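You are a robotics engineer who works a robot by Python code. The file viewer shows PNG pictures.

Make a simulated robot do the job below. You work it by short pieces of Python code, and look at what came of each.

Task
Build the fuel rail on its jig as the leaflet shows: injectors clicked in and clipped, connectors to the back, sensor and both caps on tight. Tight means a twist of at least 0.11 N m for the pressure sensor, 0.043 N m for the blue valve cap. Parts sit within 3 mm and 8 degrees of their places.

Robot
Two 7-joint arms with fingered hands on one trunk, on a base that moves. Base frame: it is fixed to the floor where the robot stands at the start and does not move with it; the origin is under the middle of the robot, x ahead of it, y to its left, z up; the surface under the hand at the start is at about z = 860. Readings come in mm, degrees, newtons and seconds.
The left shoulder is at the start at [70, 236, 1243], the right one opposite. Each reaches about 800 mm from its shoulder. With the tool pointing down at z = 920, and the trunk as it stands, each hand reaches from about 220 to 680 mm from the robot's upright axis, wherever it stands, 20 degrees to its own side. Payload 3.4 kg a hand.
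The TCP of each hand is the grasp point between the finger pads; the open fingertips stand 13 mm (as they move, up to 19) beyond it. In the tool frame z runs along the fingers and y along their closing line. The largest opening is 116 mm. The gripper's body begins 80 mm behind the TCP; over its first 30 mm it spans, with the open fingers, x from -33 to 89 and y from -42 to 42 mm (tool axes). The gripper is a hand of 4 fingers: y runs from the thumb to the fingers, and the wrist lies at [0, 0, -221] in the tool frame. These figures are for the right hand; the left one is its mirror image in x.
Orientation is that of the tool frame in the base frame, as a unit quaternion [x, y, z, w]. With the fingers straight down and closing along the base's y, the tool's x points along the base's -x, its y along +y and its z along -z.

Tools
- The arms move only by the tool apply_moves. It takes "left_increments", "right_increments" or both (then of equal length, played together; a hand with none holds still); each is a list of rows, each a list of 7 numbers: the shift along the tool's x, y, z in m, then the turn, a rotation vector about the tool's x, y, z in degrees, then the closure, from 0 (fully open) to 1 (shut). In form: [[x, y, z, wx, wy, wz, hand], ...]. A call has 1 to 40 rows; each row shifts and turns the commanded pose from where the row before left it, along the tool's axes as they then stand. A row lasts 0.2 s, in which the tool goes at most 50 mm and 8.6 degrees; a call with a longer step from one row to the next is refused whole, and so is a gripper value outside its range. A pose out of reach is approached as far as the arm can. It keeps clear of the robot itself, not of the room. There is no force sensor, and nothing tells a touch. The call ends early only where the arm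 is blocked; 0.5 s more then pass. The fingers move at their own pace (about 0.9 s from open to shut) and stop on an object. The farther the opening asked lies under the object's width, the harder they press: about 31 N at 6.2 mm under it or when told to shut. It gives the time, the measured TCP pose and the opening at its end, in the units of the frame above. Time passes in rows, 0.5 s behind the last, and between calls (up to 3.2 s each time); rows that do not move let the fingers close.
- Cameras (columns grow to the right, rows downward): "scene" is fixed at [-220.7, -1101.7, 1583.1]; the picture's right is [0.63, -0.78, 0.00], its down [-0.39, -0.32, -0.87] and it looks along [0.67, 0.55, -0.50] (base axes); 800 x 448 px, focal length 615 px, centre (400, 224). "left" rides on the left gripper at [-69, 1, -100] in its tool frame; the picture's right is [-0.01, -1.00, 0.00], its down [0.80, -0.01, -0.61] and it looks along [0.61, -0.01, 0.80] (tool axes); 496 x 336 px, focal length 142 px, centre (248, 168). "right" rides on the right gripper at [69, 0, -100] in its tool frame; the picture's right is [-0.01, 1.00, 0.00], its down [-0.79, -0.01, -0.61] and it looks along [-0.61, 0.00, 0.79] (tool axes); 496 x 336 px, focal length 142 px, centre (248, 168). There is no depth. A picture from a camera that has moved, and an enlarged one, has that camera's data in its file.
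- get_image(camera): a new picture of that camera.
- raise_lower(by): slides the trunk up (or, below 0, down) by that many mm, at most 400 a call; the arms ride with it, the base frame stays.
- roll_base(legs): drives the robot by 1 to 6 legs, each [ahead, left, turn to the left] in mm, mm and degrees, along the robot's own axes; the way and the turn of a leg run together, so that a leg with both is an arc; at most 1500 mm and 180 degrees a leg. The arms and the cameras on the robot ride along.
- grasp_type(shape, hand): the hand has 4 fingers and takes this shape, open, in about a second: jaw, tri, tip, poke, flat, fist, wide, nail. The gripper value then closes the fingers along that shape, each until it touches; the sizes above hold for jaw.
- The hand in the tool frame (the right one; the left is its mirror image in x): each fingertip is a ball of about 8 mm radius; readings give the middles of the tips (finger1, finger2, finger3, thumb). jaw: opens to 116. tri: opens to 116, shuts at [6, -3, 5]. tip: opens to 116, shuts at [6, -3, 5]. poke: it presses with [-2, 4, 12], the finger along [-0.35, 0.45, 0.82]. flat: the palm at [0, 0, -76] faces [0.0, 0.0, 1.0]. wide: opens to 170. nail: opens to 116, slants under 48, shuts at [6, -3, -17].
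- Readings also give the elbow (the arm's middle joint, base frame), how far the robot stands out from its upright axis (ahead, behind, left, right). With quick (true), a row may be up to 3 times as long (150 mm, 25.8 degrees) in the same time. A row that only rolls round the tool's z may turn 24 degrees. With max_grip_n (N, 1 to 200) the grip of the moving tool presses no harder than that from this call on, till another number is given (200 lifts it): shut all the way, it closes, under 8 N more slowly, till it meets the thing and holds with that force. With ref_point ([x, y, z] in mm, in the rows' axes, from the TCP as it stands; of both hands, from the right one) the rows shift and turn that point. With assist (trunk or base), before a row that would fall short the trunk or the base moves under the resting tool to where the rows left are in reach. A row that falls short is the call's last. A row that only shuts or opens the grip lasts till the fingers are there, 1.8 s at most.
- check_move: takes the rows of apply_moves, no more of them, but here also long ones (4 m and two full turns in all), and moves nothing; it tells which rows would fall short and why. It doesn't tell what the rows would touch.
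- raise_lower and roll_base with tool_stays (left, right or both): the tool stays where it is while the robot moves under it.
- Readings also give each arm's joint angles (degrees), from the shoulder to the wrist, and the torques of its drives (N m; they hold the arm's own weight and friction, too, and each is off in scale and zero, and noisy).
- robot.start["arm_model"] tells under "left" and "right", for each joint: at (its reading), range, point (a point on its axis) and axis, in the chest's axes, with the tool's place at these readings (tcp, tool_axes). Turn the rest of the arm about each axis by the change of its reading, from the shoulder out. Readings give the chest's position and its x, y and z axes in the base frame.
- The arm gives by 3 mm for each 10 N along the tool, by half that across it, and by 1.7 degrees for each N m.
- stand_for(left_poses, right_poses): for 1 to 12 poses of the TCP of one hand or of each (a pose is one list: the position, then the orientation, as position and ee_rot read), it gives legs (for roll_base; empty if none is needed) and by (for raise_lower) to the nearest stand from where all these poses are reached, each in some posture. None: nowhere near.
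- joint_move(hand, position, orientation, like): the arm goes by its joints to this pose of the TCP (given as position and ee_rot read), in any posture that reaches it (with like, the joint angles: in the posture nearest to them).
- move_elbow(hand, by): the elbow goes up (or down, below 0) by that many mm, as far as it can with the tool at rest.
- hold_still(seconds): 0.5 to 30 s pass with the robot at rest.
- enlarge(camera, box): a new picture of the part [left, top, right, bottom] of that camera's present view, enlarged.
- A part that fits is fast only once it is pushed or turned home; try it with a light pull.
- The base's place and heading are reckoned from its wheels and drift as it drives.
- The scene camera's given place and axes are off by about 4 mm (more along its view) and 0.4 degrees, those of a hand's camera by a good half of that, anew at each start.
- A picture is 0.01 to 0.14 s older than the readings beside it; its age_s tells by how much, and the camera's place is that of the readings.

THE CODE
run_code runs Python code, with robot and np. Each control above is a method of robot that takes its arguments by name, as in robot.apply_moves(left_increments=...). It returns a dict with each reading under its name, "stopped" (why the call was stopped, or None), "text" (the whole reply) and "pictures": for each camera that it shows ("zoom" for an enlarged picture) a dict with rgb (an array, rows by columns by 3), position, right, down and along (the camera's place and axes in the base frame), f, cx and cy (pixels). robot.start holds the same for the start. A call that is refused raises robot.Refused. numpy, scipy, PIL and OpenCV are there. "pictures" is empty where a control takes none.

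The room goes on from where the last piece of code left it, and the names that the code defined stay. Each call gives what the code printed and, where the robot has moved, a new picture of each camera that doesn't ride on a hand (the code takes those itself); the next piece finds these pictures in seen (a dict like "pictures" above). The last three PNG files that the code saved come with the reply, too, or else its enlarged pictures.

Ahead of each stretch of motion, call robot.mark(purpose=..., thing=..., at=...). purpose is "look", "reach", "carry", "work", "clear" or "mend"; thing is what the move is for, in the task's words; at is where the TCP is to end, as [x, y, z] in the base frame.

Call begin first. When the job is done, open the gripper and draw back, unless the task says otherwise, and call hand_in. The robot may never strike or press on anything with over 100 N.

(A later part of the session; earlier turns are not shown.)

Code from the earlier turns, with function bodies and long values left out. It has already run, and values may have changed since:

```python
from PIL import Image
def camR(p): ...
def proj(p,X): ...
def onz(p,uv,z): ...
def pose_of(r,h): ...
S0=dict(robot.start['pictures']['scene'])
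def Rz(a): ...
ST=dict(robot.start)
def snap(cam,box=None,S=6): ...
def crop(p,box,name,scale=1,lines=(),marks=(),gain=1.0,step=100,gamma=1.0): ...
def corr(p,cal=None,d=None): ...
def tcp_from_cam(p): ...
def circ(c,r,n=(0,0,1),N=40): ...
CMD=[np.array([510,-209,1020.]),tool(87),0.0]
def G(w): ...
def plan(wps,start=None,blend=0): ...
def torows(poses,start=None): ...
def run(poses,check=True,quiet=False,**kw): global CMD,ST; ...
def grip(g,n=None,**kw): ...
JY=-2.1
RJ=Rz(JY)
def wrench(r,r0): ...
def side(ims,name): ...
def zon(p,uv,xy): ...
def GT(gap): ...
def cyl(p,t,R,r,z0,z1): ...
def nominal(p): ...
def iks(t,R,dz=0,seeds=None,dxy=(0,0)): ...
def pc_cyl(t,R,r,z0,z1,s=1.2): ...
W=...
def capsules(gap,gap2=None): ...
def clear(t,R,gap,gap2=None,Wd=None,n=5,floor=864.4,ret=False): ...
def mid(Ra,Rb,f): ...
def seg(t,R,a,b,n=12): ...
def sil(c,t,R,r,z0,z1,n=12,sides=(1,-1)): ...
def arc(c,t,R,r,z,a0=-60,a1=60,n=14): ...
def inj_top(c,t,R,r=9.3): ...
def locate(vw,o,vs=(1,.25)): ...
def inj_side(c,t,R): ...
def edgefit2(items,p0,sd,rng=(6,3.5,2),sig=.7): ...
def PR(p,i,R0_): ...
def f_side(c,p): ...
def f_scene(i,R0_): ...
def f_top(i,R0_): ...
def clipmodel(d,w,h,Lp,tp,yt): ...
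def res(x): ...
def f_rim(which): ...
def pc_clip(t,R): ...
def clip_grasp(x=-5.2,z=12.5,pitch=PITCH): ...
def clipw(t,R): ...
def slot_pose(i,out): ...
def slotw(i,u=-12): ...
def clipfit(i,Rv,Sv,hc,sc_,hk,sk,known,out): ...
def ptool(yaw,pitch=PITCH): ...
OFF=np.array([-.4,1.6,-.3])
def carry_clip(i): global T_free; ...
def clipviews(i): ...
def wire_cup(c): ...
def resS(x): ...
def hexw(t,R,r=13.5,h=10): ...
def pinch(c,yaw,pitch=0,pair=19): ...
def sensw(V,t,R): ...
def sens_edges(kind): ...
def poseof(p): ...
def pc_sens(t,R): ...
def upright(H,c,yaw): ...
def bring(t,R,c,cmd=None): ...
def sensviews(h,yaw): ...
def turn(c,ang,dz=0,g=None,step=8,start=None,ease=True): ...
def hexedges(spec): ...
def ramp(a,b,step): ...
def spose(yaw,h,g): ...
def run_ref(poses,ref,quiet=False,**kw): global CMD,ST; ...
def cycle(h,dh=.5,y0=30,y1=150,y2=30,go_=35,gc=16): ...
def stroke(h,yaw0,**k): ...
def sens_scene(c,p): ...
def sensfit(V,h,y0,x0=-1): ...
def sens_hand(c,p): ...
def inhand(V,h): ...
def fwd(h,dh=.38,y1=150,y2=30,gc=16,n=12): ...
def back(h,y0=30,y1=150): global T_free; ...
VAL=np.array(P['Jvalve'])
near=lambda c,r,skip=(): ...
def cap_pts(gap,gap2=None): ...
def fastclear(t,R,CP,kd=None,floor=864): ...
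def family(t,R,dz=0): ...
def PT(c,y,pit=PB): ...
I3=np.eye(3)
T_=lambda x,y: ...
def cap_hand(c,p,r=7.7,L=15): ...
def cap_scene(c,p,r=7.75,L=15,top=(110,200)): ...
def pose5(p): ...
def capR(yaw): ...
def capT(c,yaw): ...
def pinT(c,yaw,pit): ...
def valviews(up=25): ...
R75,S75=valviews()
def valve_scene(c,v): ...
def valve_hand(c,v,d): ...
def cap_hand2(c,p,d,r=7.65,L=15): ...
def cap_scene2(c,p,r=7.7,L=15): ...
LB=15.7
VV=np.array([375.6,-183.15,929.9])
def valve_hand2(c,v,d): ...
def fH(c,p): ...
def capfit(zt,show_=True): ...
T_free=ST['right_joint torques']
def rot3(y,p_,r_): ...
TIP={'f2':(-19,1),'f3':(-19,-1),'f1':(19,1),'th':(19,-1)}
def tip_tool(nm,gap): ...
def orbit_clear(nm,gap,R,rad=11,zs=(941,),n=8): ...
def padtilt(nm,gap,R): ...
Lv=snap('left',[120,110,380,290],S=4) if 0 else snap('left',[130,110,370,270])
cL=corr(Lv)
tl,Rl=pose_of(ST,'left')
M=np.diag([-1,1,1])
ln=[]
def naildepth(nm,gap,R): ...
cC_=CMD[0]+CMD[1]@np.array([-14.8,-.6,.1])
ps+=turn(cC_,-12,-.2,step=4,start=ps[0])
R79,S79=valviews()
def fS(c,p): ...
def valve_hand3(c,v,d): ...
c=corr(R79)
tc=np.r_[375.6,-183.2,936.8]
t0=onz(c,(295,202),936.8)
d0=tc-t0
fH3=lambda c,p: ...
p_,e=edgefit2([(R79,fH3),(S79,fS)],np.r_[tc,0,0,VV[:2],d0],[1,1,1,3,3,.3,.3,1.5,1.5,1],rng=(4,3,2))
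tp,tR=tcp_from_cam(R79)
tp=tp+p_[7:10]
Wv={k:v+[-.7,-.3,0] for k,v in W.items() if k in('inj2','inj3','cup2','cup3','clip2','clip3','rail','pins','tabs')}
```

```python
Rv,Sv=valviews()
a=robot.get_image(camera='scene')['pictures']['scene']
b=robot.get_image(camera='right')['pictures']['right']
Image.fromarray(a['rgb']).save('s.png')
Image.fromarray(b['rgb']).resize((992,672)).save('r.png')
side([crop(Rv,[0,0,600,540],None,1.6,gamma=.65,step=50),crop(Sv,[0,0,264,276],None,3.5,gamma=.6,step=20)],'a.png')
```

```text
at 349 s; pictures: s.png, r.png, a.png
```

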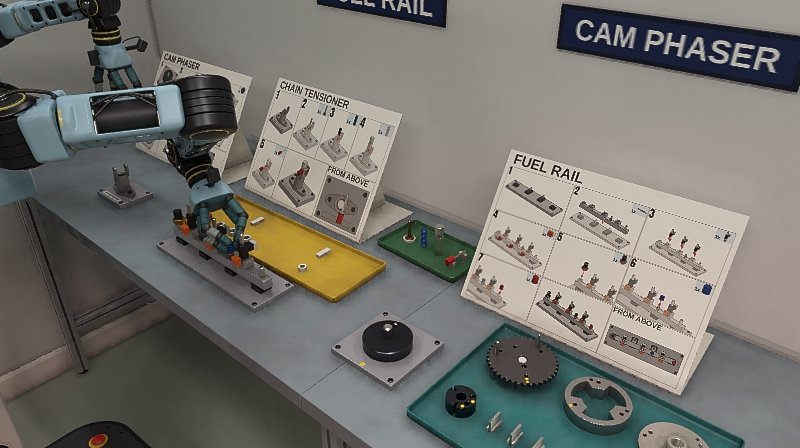

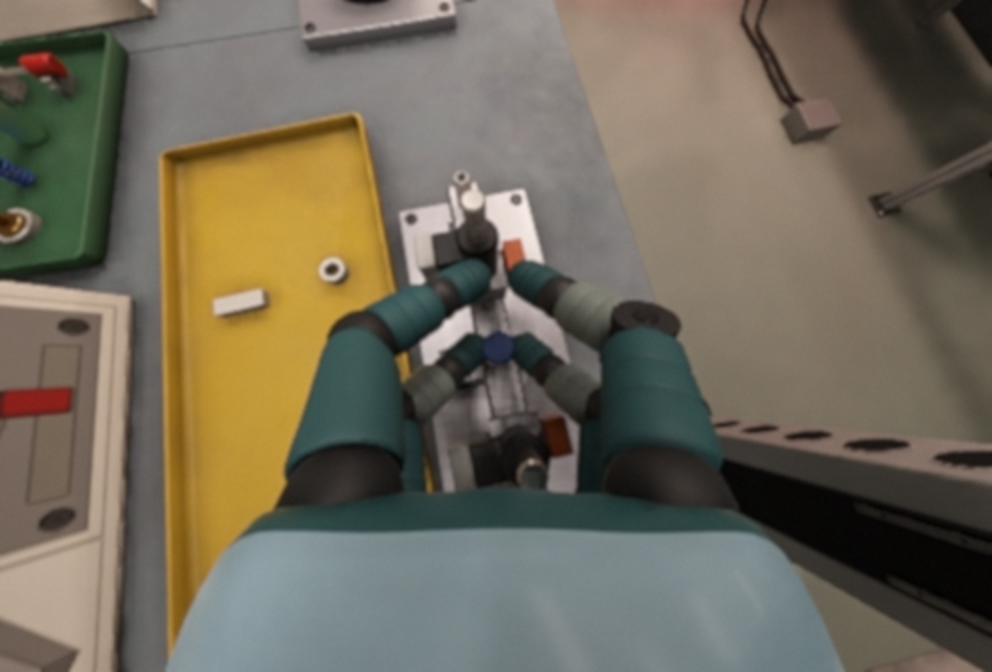

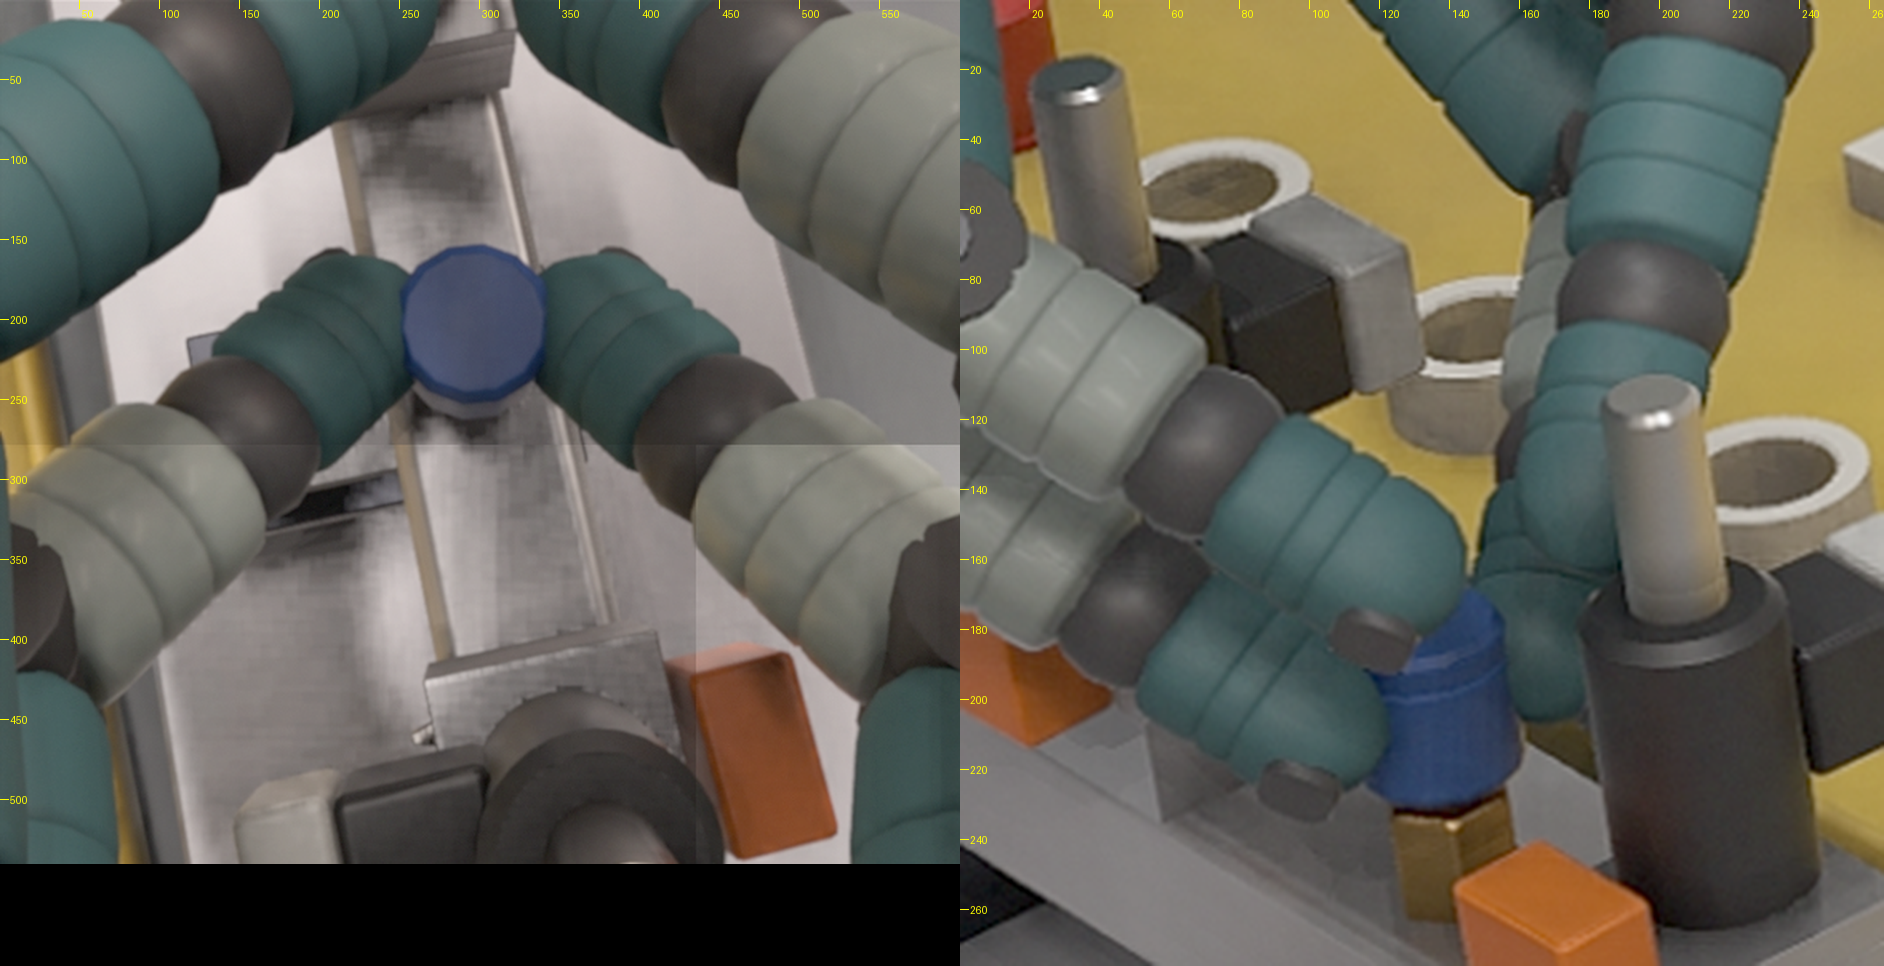

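```python
dT=np.array([-2.7,.2,.5])
Wc=dict(W); Wc['cap']=pc_cyl(np.r_[VV[:2],0],np.eye(3),7.75,921.9,937.6)
p0,R0,g0=CMD
ax=np.r_[375.4,-183.1,0]
print('now',clear(p0+dT,R0,7.6,10,n=4))
for a in (0,4,8,12):
  for gap in (12,16,21):
    p,R,g=turn(ax-dT,a,0,step=50,ease=False)[-1] if a else CMD
    print(a,gap,[clear(p+dT+[0,0,dz],R,gap,gap,n=1)[0] for dz in (0,3,8,15,25,35,45,55)])
Rk=rot3(12,25,5)
tt=tip_tool('f2',116)
tk=np.r_[VV[:2],937.6+8+6]-Rk@tt
print(tk,clear(tk,Rk,116,116,Wc,n=6))
print(iks(tk,Rk)[:4])
```

```text
now [(-1.2, 'f3tip', 'valve'), (0.6, 'thtip', 'inj3'), (2.4, 'f2tip', 'valve'), (9.1, 'f2mid', 'clip2')]
0 12 [(-0.2, 'f3tip', 'valve'), (0.7, 'f3tip', 'valve'), (4.0, 'f3tip', 'valve'), (5.4, 'thtip', 'inj3'), (6.3, 'thtip', 'inj3'), (12.0, 'thtip', 'inj3'), (20.1, 'thtip', 'inj3'), (26.3, 'f2mid', 'inj2')]
0 16 [(1.2, 'thtip', 'inj3'), (2.2, 'thtip', 'inj3'), (5.3, 'f3tip', 'valve'), (5.8, 'thtip', 'inj3'), (6.7, 'thtip', 'inj3'), (12.2, 'thtip', 'inj3'), (20.3, 'thtip', 'inj3'), (26.9, 'f2mid', 'inj2')]
0 21 [(2.0, 'thtip', 'inj3'), (3.0, 'thtip', 'inj3'), (5.9, 'thtip', 'inj3'), (6.7, 'thtip', 'inj3'), (7.4, 'thtip', 'inj3'), (12.8, 'thtip', 'inj3'), (20.7, 'thtip', 'inj3'), (27.7, 'f2mid', 'inj2')]
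4 12 [(-0.3, 'f3tip', 'valve'), (0.7, 'f3tip', 'valve'), (3.9, 'f3tip', 'valve'), (6.8, 'thtip', 'inj3'), (7.5, 'thtip', 'inj3'), (12.9, 'thtip', 'inj3'), (20.8, 'thtip', 'inj3'), (27.9, 'f2mid', 'inj2')]
4 16 [(1.6, 'f3tip', 'valve'), (2.5, 'f3tip', 'valve'), (5.3, 'f3tip', 'valve'), (7.5, 'thtip', 'inj3'), (8.2, 'thtip', 'inj3'), (13.4, 'thtip', 'inj3'), (21.2, 'thtip', 'inj3'), (28.6, 'f2mid', 'inj2')]
4 21 [(3.1, 'thtip', 'inj3'), (4.7, 'thtip', 'inj3'), (7.2, 'f3tip', 'valve'), (8.6, 'thtip', 'inj3'), (9.3, 'thtip', 'inj3'), (14.2, 'thtip', 'inj3'), (21.8, 'thtip', 'inj3'), (29.5, 'f2mid', 'inj2')]
8 12 [(-0.4, 'f3tip', 'valve'), (0.6, 'f3tip', 'valve'), (3.9, 'f3tip', 'valve'), (8.3, 'thtip', 'inj3'), (9.0, 'thtip', 'inj3'), (14.0, 'thtip', 'inj3'), (21.6, 'thtip', 'inj3'), (29.6, 'f2mid', 'inj2')]
8 16 [(1.6, 'f3tip', 'valve'), (2.4, 'f3tip', 'valve'), (5.2, 'f3tip', 'valve'), (9.3, 'thtip', 'inj3'), (9.9, 'thtip', 'inj3'), (14.7, 'thtip', 'inj3'), (22.2, 'thtip', 'inj3'), (30.3, 'f2mid', 'inj2')]
8 21 [(3.9, 'thtip', 'inj3'), (4.7, 'f3tip', 'valve'), (7.1, 'f3tip', 'valve'), (10.6, 'thtip', 'inj3'), (11.2, 'thtip', 'inj3'), (15.8, 'thtip', 'inj3'), (22.9, 'thtip', 'inj3'), (31.3, 'f2mid', 'inj2')]
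12 12 [(-0.4, 'f3tip', 'valve'), (0.6, 'f3tip', 'valve'), (3.9, 'f3tip', 'valve'), (9.8, 'f3tip', 'valve'), (10.7, 'thtip', 'inj3'), (15.3, 'thtip', 'inj3'), (22.6, 'thtip', 'inj3'), (29.1, 'f3mid', 'inj2')]
12 16 [(1.6, 'f3tip', 'valve'), (2.4, 'f3tip', 'valve'), (5.2, 'f3tip', 'valve'), (10.7, 'f3tip', 'valve'), (11.7, 'thtip', 'inj3'), (16.2, 'thtip', 'inj3'), (23.3, 'thtip', 'inj3'), (29.8, 'f3mid', 'inj2')]
12 21 [(3.8, 'f3knuckle', 'inj2'), (4.7, 'f3tip', 'valve'), (7.1, 'f3tip', 'valve'), (11.2, 'f3mid', 'inj2'), (13.3, 'thtip', 'inj3'), (17.4, 'thtip', 'inj3'), (24.3, 'thtip', 'inj3'), (30.8, 'f3mid', 'inj2')]
[ 371.98 -251.54  958.48] [(5.7, 'f2tip', 'cap'), (13.1, 'f2tip', 'valve'), (20.9, 'f2mid', 'cap'), (23.8, 'f2mid', 'inj3'), (24.3, 'f1mid', 'inj3'), (25.0, 'f2tip', 'inj3')]
[(np.float64(0.0), array([ 103.,   72., -121.,  101.,  -78.,   94.,  105.])), (np.float64(0.0), array([ 101.,   72., -118.,  101.,  -78.,   95.,  106.])), (np.float64(0.0), array([ 121.,   66., -144.,  101.,  -70.,   87.,  103.])), (np.float64(0.0), array([ 117.,   68., -138.,  101.,  -73.,   89.,  104.]))]
at 349 s; pictures: none, as the robot has not moved
```

```python
def pathclear(poses,Wd,d=OFF,sub=2,start=None,show_=False):
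    p,R,g=start or CMD; out=[]
    for i,(pn,Rn,gn) in enumerate(poses):
        for f in np.arange(1,sub+1)/sub:
            gap=116*(1-(g+(gn-g)*f))
            c=clear(p+(pn-p)*f+d,mid(R,Rn,f),gap,gap,Wd,n=1)[0]; out.append((c[0],i,c[1],c[2]))
        p,R,g=pn,Rn,gn
    return out
p1,R1,_=turn(ax-dT,4,12,step=50,ease=False)[-1]
tkc=tk-OFF
wps=[(p1,R1,G(22),8,3),(p1+[0,0,30],mid(R1,Rk,.06),G(30),16,6),(np.array([374,-222,1008.]),mid(R1,Rk,.5),G(100),22,7.5),(tkc+[0,0,24],mid(R1,Rk,.95),0,22,7.5),(tkc,Rk,0,10,4)]
st=[p0,R0,G(21)]
PP_=plan(wps,start=st,blend=1.5)
pc=pathclear(PP_,Wc,d=np.array([-1.5,.8,0]),start=st)
print(len(PP_),[(a,b,c,d) for a,b,c,d in pc[1::2]])
print(robot.check_move(right_increments=torows(PP_))['text'])
```

```text
17 [(2.3, 0, 'f2tip', 'cap'), (3.1, 1, 'f2tip', 'cap'), (10.1, 2, 'thtip', 'inj3'), (15.2, 3, 'thtip', 'inj3'), (20.5, 4, 'thtip', 'inj3'), (23.8, 5, 'f3tip', 'inj3'), (27.5, 6, 'f3tip', 'inj3'), (32.2, 7, 'f2mid', 'inj2'), (33.0, 8, 'f2mid', 'inj2'), (31.0, 9, 'f2mid', 'inj2'), (29.6, 10, 'f2mid', 'inj2'), (30.5, 11, 'f2mid', 'inj2'), (30.8, 12, 'f2tip', 'cap'), (25.3, 13, 'f2tip', 'cap'), (16.9, 14, 'f2tip', 'cap'), (9.0, 15, 'f2tip', 'cap'), (6.0, 16, 'f2tip', 'cap')]
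every row is in reach
right fingertips at the last pose, as now bent (base frame): [[350.0, -246.0, 965.0], [384.0, -237.0, 948.0], [388.0, -261.0, 946.0], [355.0, -267.0, 962.0]]
at 349 s; pictures: scene
```

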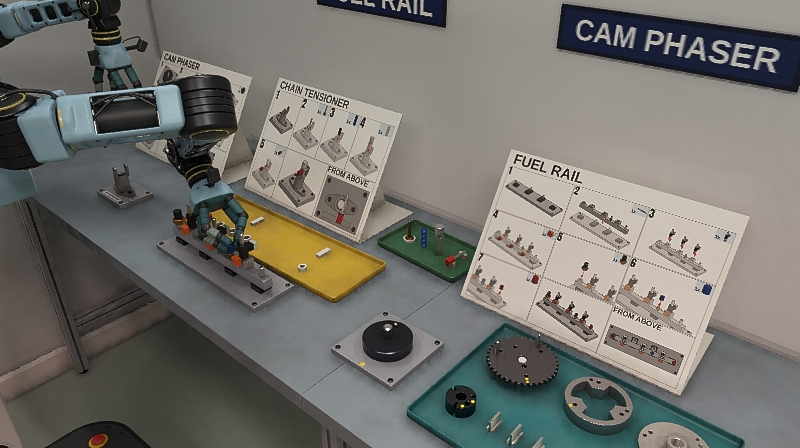

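```python
robot.mark(purpose='clear',thing='blue valve cap',at=[float(a) for a in p1])
r=grip(G(21),60)
Rv,Sv=valviews()
side([crop(Rv,[100,30,500,420],None,2.2,gamma=.65,step=50),crop(Sv,[80,120,190,270],None,6,gamma=.6,step=10)],'a.png')
```

```text
stopped None; time 350.4; right_position [373.5, -192.7, 948.2]; right_grip_width 21.6; right_joint angles [97.9, 41.1, -127.3, 114.2, -100.0, 107.4, 87.5]; right_joint torques [11.65, -1.31, 3.82, 0.76, 0.03, 1.07, -0.1]; right_fingertips [[18.0, 18.5, 4.2], [-19.2, 12.9, 2.3], [-19.2, -13.2, 2.4], [17.3, -18.3, 3.9]]; yaw/tilt [ 81.16  10.97 -48.04]
at 350 s; pictures: scene, a.png
```

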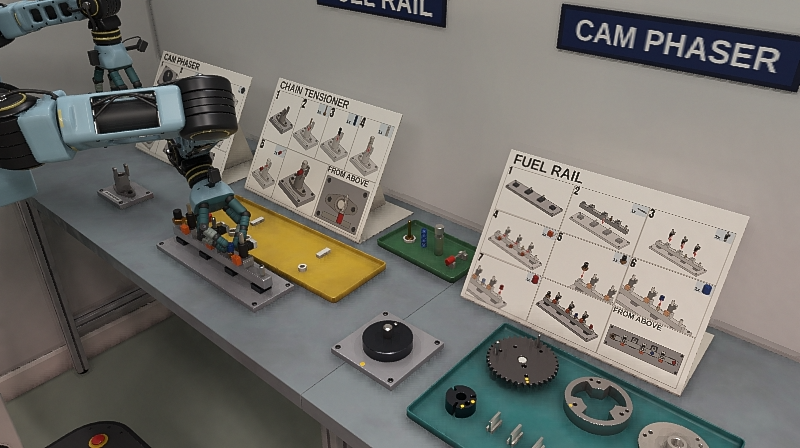

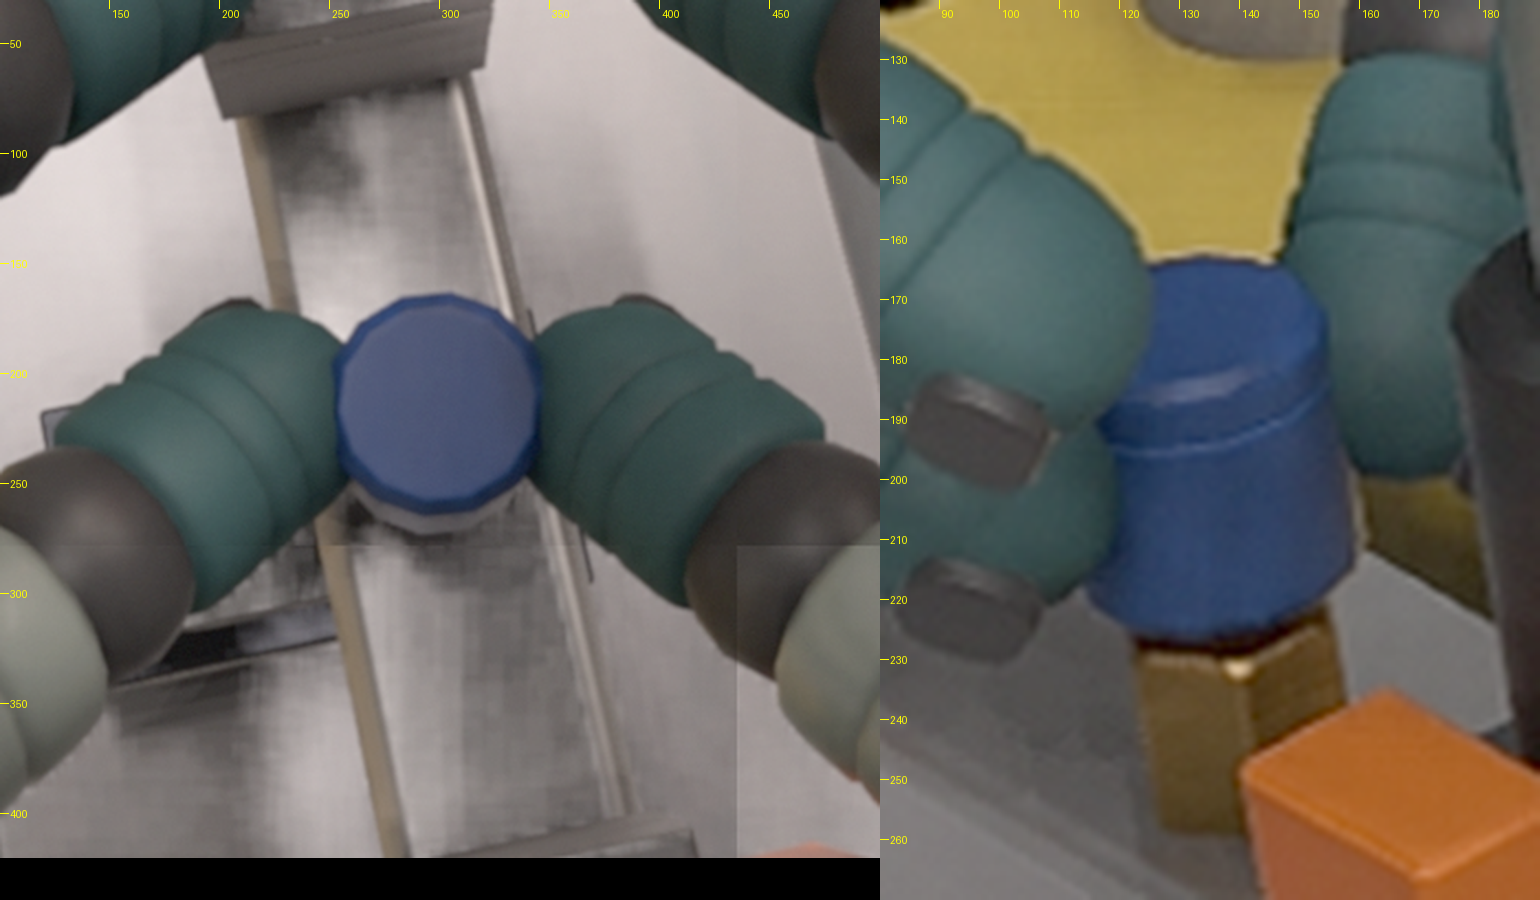

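```python
r=robot.get_image(camera='right'); print(r['text'])
```

```text
taken
at 350 s; pictures: none, as the robot has not moved
```

```python
print(r.keys())
print(robot.check_move(right_increments=[[0,0,0,0,0,0,G(21)]])['text'])
print(ST['text'])
Rv2,Sv2=valviews()
side([crop(Rv,[100,30,500,420],None,2.2,gamma=.65,step=50),crop(Rv2,[100,30,500,420],None,2.2,gamma=.65,step=50)],'a.png')
```

```text
dict_keys(['stopped', 'text', 'taken', 'pictures'])
every row is in reach
right fingertips at the last pose, as now bent (base frame): [[352.0, -203.0, 961.0], [364.0, -178.0, 933.0], [389.0, -185.0, 933.0], [388.0, -211.0, 960.0]]
time: 350.4
left_position: [454.0, 286.7, 1115.9]
left_ee_rot: [-0.002, 1.0, 0.0, -0.001]
left_grip_width: 115.8
left_shape: jaw
left_fingertips: [[-19.2, 66.5, 5.9], [19.5, 66.0, 6.1], [19.0, -65.7, 5.1], [-19.2, -65.7, 4.4]]
left_joint angles: [97.0, 45.9, -81.0, 109.3, -80.6, 101.5, -25.2]
left_joint torques: [9.18, 1.74, 6.83, -0.44, -0.01, -0.13, -0.14]
left_elbow: [298.2, 542.4, 1274.1]
right_position: [373.5, -192.7, 948.2]
right_ee_rot: [-0.562, 0.716, -0.251, -0.33]
right_grip_width: 21.6
right_shape: jaw
right_fingertips: [[18.0, 18.5, 4.2], [-19.2, 12.9, 2.3], [-19.2, -13.2, 2.4], [17.3, -18.3, 3.9]]
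right_joint angles: [97.9, 41.1, -127.3, 114.2, -100.0, 107.4, 87.5]
right_joint torques: [11.65, -1.31, 3.82, 0.76, 0.03, 1.07, -0.1]
right_elbow: [312.0, -270.1, 1258.7]
right joints allow a turn about the tool's z of: [80.0, -260.0]
trunk travel left (down, up): [-752.0, 188.0]
robot x, y, heading: [18.8, 127.3, 0.2]
stands out: [530.0, 263.0, 478.0, 473.0]
chest position: [23.7, 128.1, 1243.9]
chest axes: [[1.0, 0.0028, -0.0032], [-0.0028, 1.0, 0.0007], [0.0032, -0.0007, 1.0]]
at 350 s; pictures: scene, a.png
```

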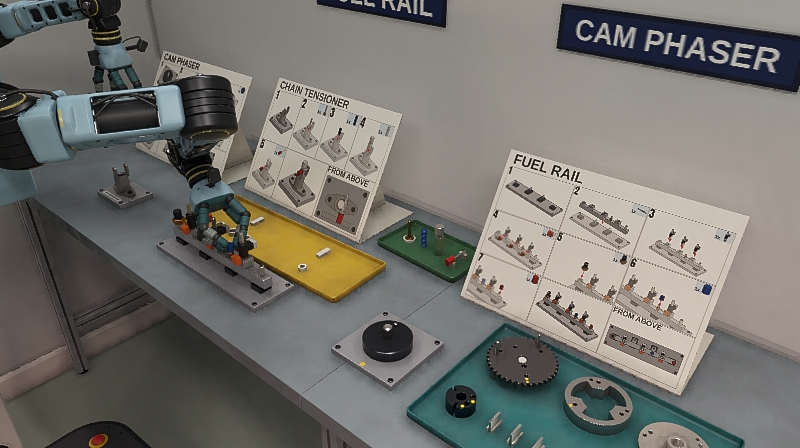

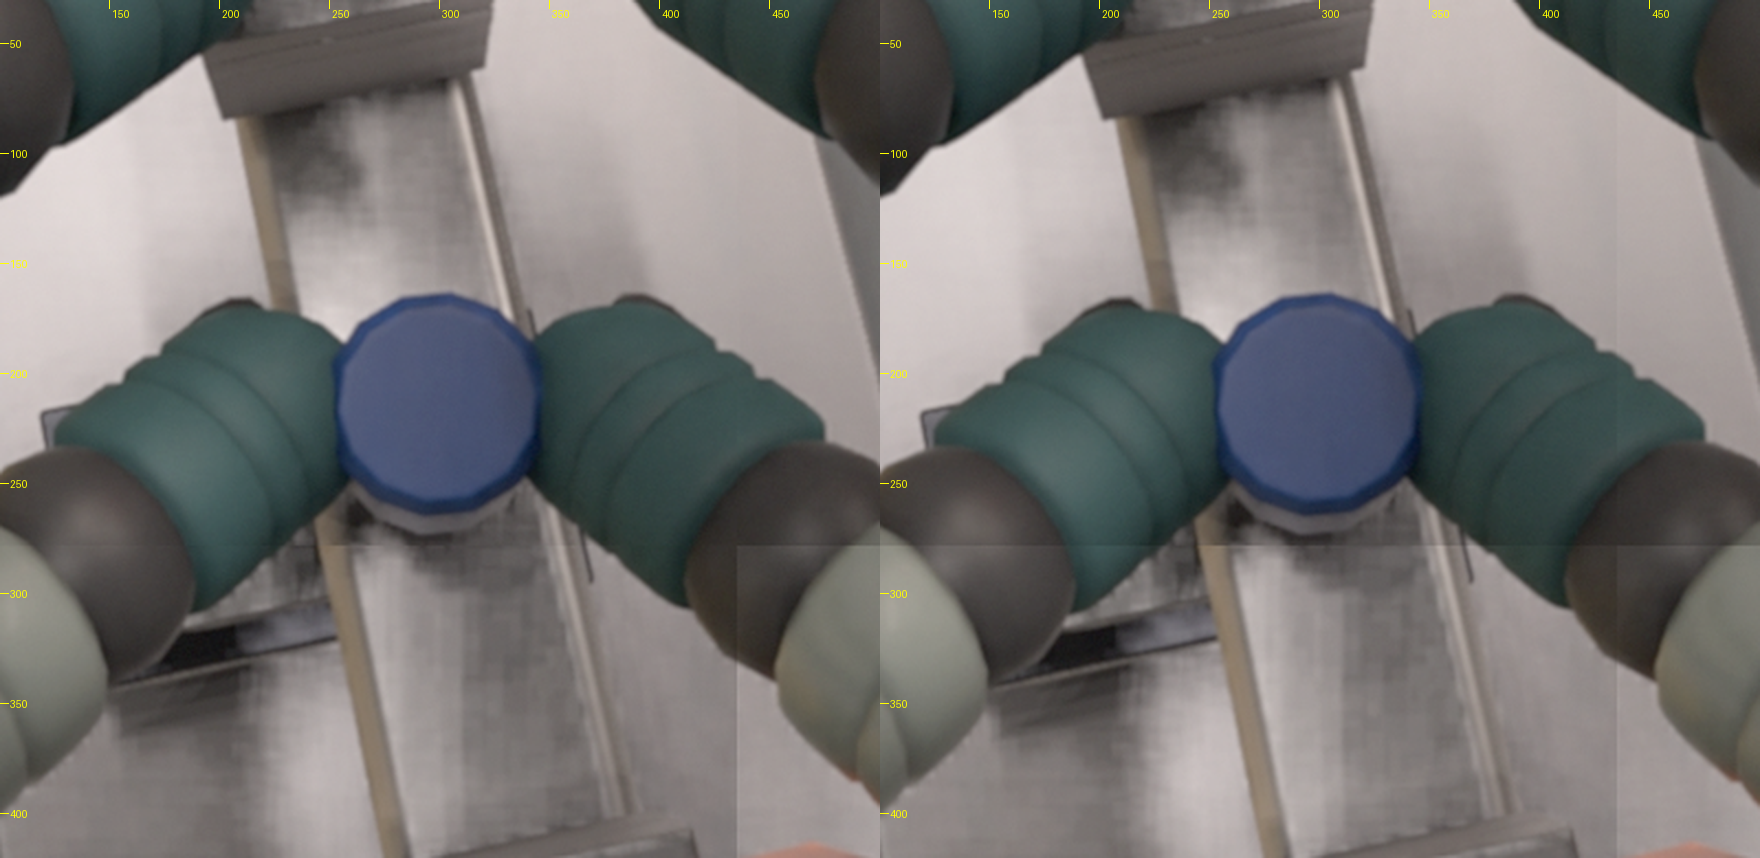

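```python
for gap in (21,26,30,36,44):
    print(gap,clear(CMD[0]+dT+[0,-.7,-1.8],CMD[1],gap,gap,n=3))
Sw=snap('scene',[165,195,285,305],4)
crop(Sw,[0,0,480,440],'b.png',2.2,gamma=.7,step=50)
```

```text
21 [(0.7, 'thtip', 'inj3'), (4.4, 'f3tip', 'valve'), (7.7, 'f2tip', 'valve')]
26 [(0.3, 'thtip', 'inj3'), (6.9, 'f3tip', 'valve'), (9.2, 'f2mid', 'clip2')]
30 [(-0.0, 'thtip', 'inj3'), (8.8, 'f3tip', 'valve'), (9.3, 'f2prox', 'inj2')]
36 [(-0.5, 'thtip', 'inj3'), (9.4, 'f2prox', 'inj2'), (10.1, 'f2mid', 'clip2')]
44 [(-1.1, 'thtip', 'inj3'), (9.5, 'f2prox', 'inj2'), (11.0, 'palm', 'inj2')]
at 350 s; pictures: b.png
```

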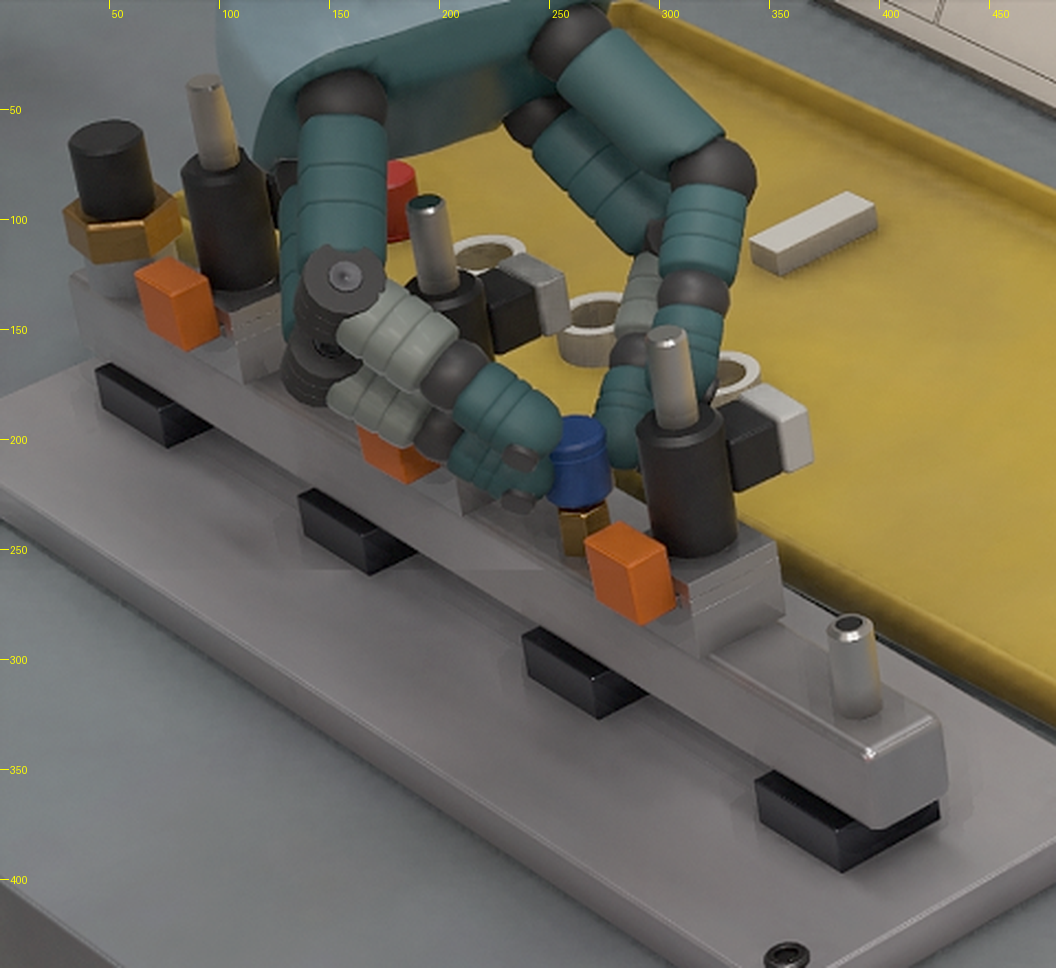

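```python
r=run([(CMD[0]+[0,0,-1.0],CMD[1],G(28))],check=False)
Rv,Sv=valviews()
side([crop(Rv,[100,30,500,420],None,2.2,gamma=.65,step=50),crop(Sv,[80,120,190,270],None,6,gamma=.6,step=10)],'a.png')
```

```text
stopped None; time 351.3; right_position [374.8, -192.8, 948.2]; right_grip_width 27.5; right_joint angles [97.9, 41.1, -127.2, 114.1, -99.9, 107.4, 87.5]; right_joint torques [10.45, -0.83, 2.9, 0.31, -0.11, 0.57, -0.1]; right_fingertips [[18.4, 21.6, 3.3], [-18.8, 15.2, 2.2], [-18.9, -15.1, 3.2], [18.2, -22.6, 2.9]]; yaw/tilt [ 81.17  10.8  -48.09]
at 351 s; pictures: scene, a.png
```

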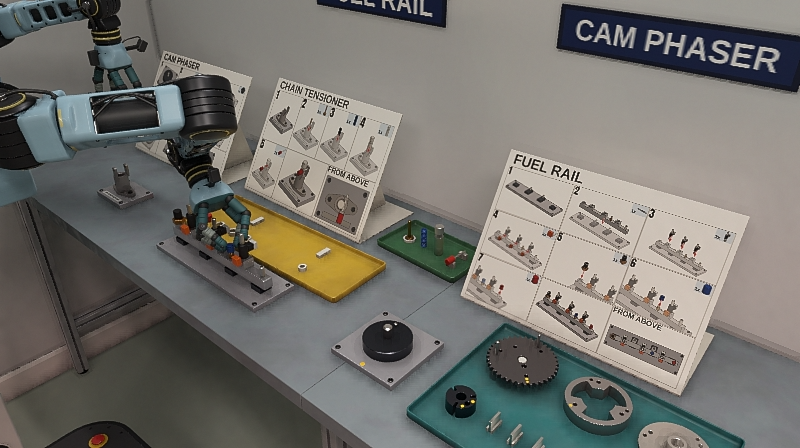

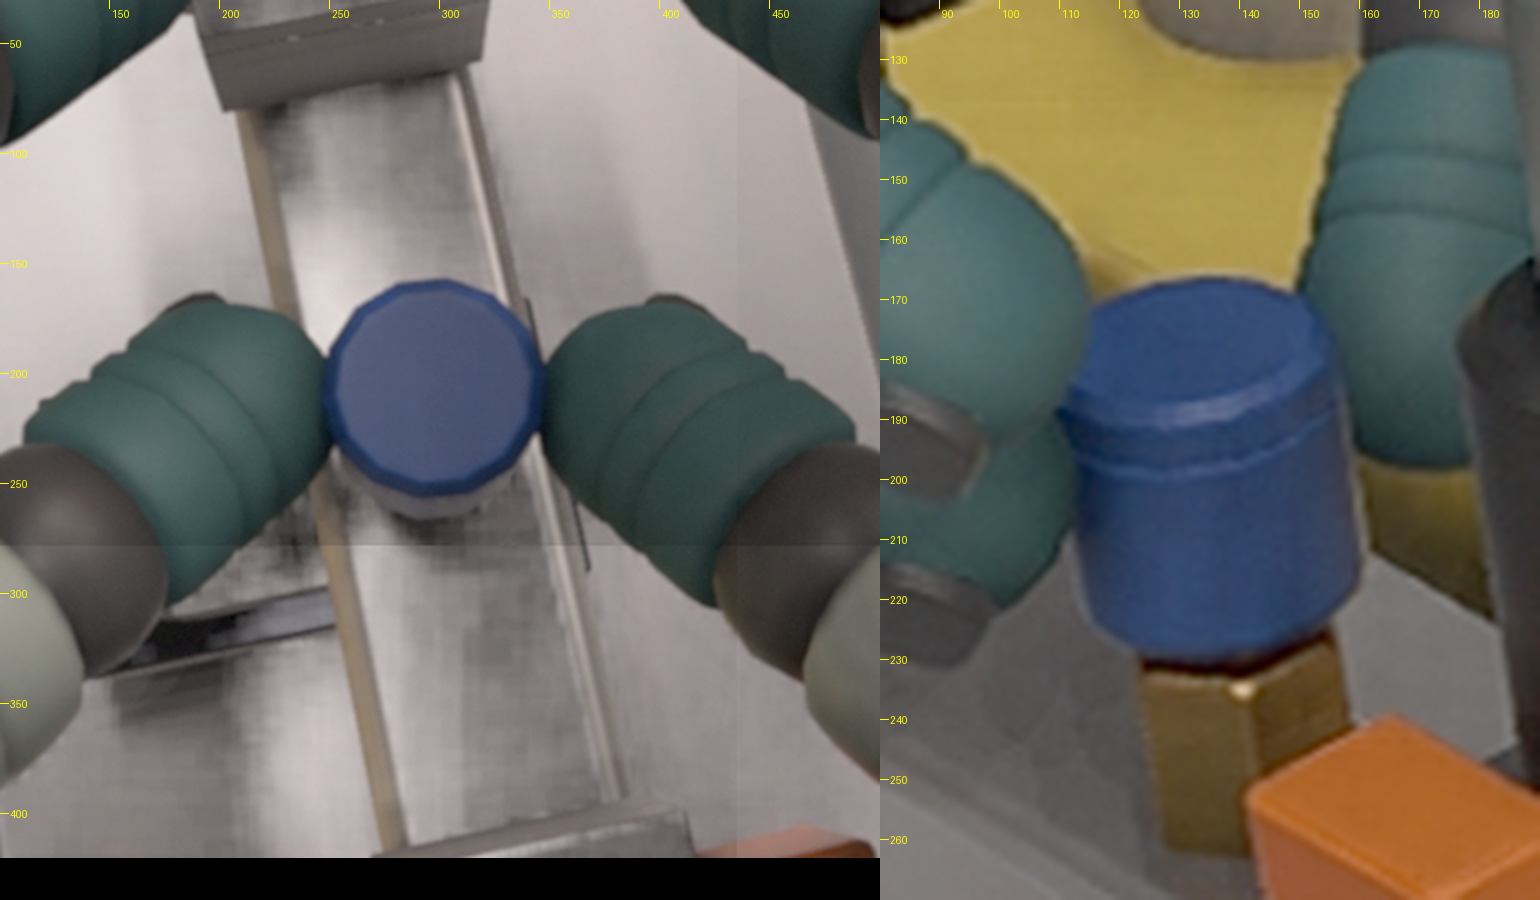

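```python
r=run([(CMD[0]+[0,0,1.5],CMD[1],G(38))],check=False)
Rv,Sv=valviews()
side([crop(Rv,[100,30,500,420],None,2.2,gamma=.65,step=50),crop(Sv,[80,120,190,270],None,6,gamma=.6,step=10)],'a.png')
```

```text
stopped None; time 352.0; right_position [372.5, -191.5, 949.3]; right_grip_width 38.3; right_joint angles [98.1, 41.2, -127.1, 114.3, -99.8, 107.5, 87.5]; right_joint torques [10.53, -0.04, 2.8, 0.72, -0.02, 0.71, -0.12]; right_fingertips [[18.9, 27.3, 6.0], [-18.4, 26.9, 4.8], [-19.1, -26.0, 4.3], [17.9, -27.4, 3.8]]; yaw/tilt [ 81.2   10.69 -48.  ]
at 352 s; pictures: scene, a.png
```

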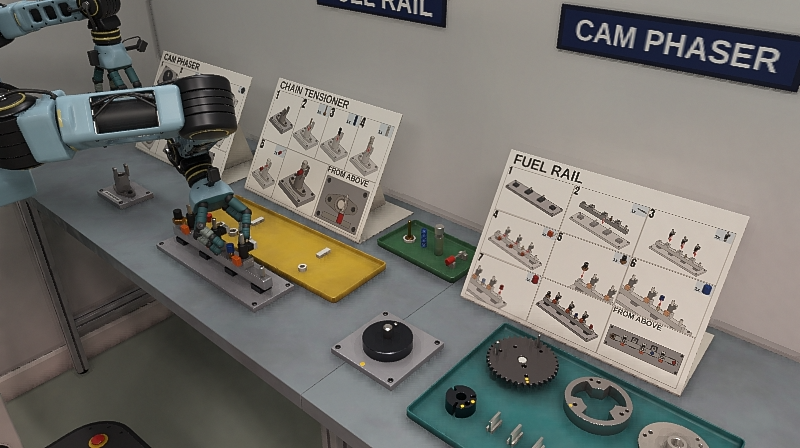

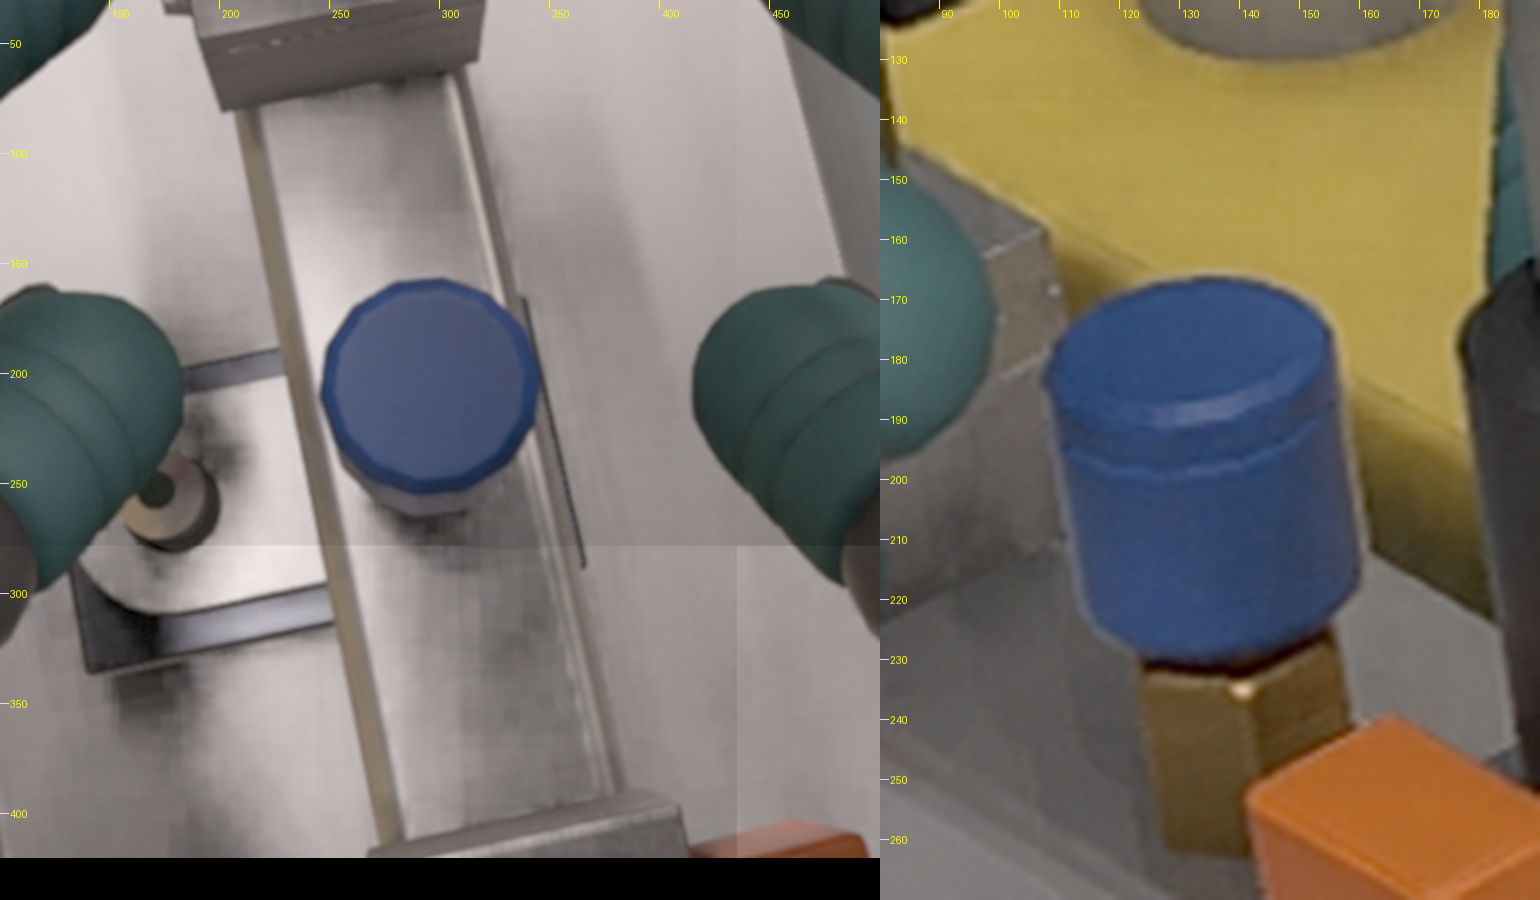

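```python
def fS2(c,p):
    t,R=pose5(p[:5]); return sil(c,t,R,7.76,-LB+1.5,-2)+[arc(c,t,R,7.76,-LB,-55,55),arc(c,t,R,6.9,0,130,230)]
def capS(z0,Sv=None,show_=True,fn=fS2):
    if Sv is None:
        c=proj(corr(S0),VAL); Sv=snap('scene',[int(c[0])-22,int(c[1])-32,int(c[0])+22,int(c[1])+14])
    p,e=edgefit2([(Sv,fn)],np.r_[VV[:2],z0,0,0],[.4,.4,1.5,1.5,1.5],rng=(6,3,2))
    return p,Sv
pc0,Sv0=capS(937.6,Sv); print(pc0)
Sfree=Sv; Rfree=Rv
crop(Sv,[80,120,190,270],'b.png',6,gamma=.6,step=10,lines=fS2(corr(Sv),pc0))
p0,R0,g0=CMD
p1,R1,_=turn(ax-dT,4,12,step=50,ease=False)[-1]
wps=[(p1,R1,G(38),9,3),(p1+[0,0,30],mid(R1,Rk,.06),G(40),16,6),(np.array([374,-222,1008.]),mid(R1,Rk,.5),G(100),22,7.5),(tkc+[0,0,24],mid(R1,Rk,.95),0,22,7.5),(tkc,Rk,0,10,4)]
PP_=plan(wps,blend=1.5)
pc=pathclear(PP_,Wc,d=np.array([-1.5,.8,0])); print(sorted(pc)[:4])
if sorted(pc)[1][0]>1.0:
    robot.mark(purpose='reach',thing='blue valve cap (fingertip on its top to spin it down)',at=[float(a) for a in tk])
    r=run(PP_)
```

```text
resid [0.2, -0.3, -0.1, -0.1]
[ 375.45 -183.04  937.55    0.16   -1.61]
[(2.9, 0, 'thtip', 'inj3'), (4.3, 0, 'thtip', 'inj3'), (6.0, 15, 'f2tip', 'cap'), (7.7, 15, 'f2tip', 'cap')]
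stopped None; time 356.2; right_position [370.1, -252.5, 959.5]; right_grip_width 115.6; right_joint angles [100.2, 73.4, -117.5, 101.5, -79.2, 95.0, 105.6]; right_joint torques [8.68, -1.14, 3.76, 0.37, 0.08, 0.34, -0.04]; right_fingertips [[19.5, 66.2, 5.5], [-18.6, 65.8, 5.6], [-19.3, -66.3, 4.7], [17.1, -66.4, 4.5]]; yaw/tilt [10.88 25.62 -0.24]
at 356 s; pictures: scene, b.png
```

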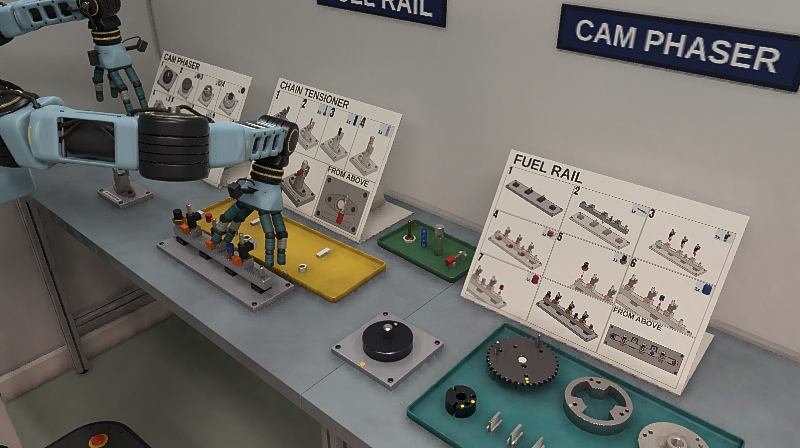

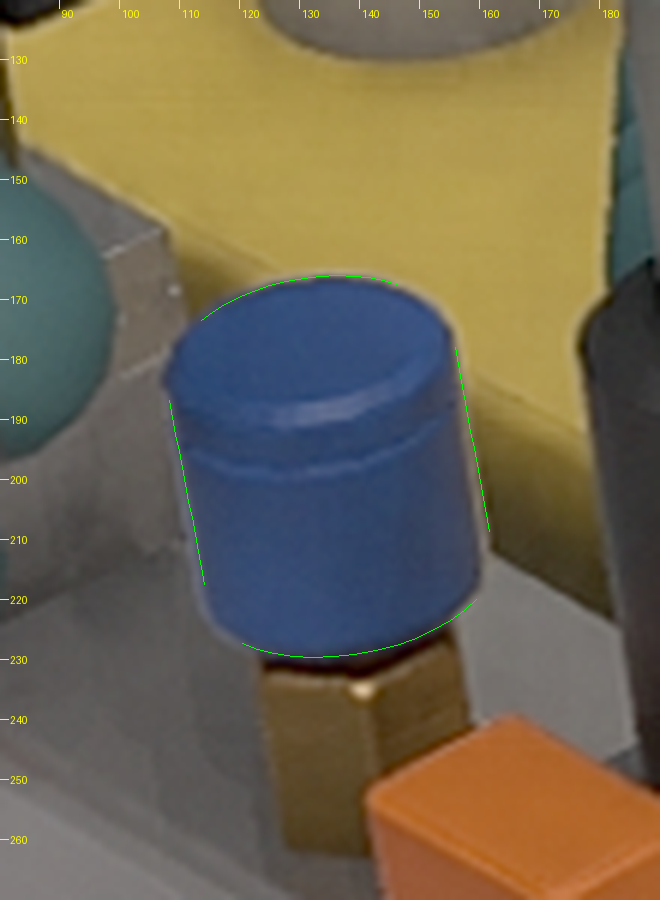

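```python
T_free2=list(ST['right_joint torques'])
def tipviews():
    Rv=nominal(snap('right',[280,135,362,215])); c=proj(corr(S0),VAL); Sv=snap('scene',[int(c[0])-22,int(c[1])-32,int(c[0])+22,int(c[1])+14]); return Rv,Sv
Rv,Sv=tipviews()
tipw=CMD[0]+OFF+CMD[1]@tt; print(tipw)
def balll(v,c,r=8):
    o=(corr(v) if 'name' in v else v)['position']; return [circ(c,r,c-o)]
tc=np.r_[VV[:2],937.6]
side([crop(Rv,[0,0,492,480],None,2,gamma=.65,step=50,lines=balll(Rv,tipw)+cyl(Rv,tc,np.eye(3),7.76,-LB,-.9)),crop(Sv,[60,80,210,270],None,5,gamma=.6,step=10,lines=balll(Sv,tipw))],'a.png')
```

```text
[ 375.6  -183.15  951.6 ]
at 356 s; pictures: a.png
```

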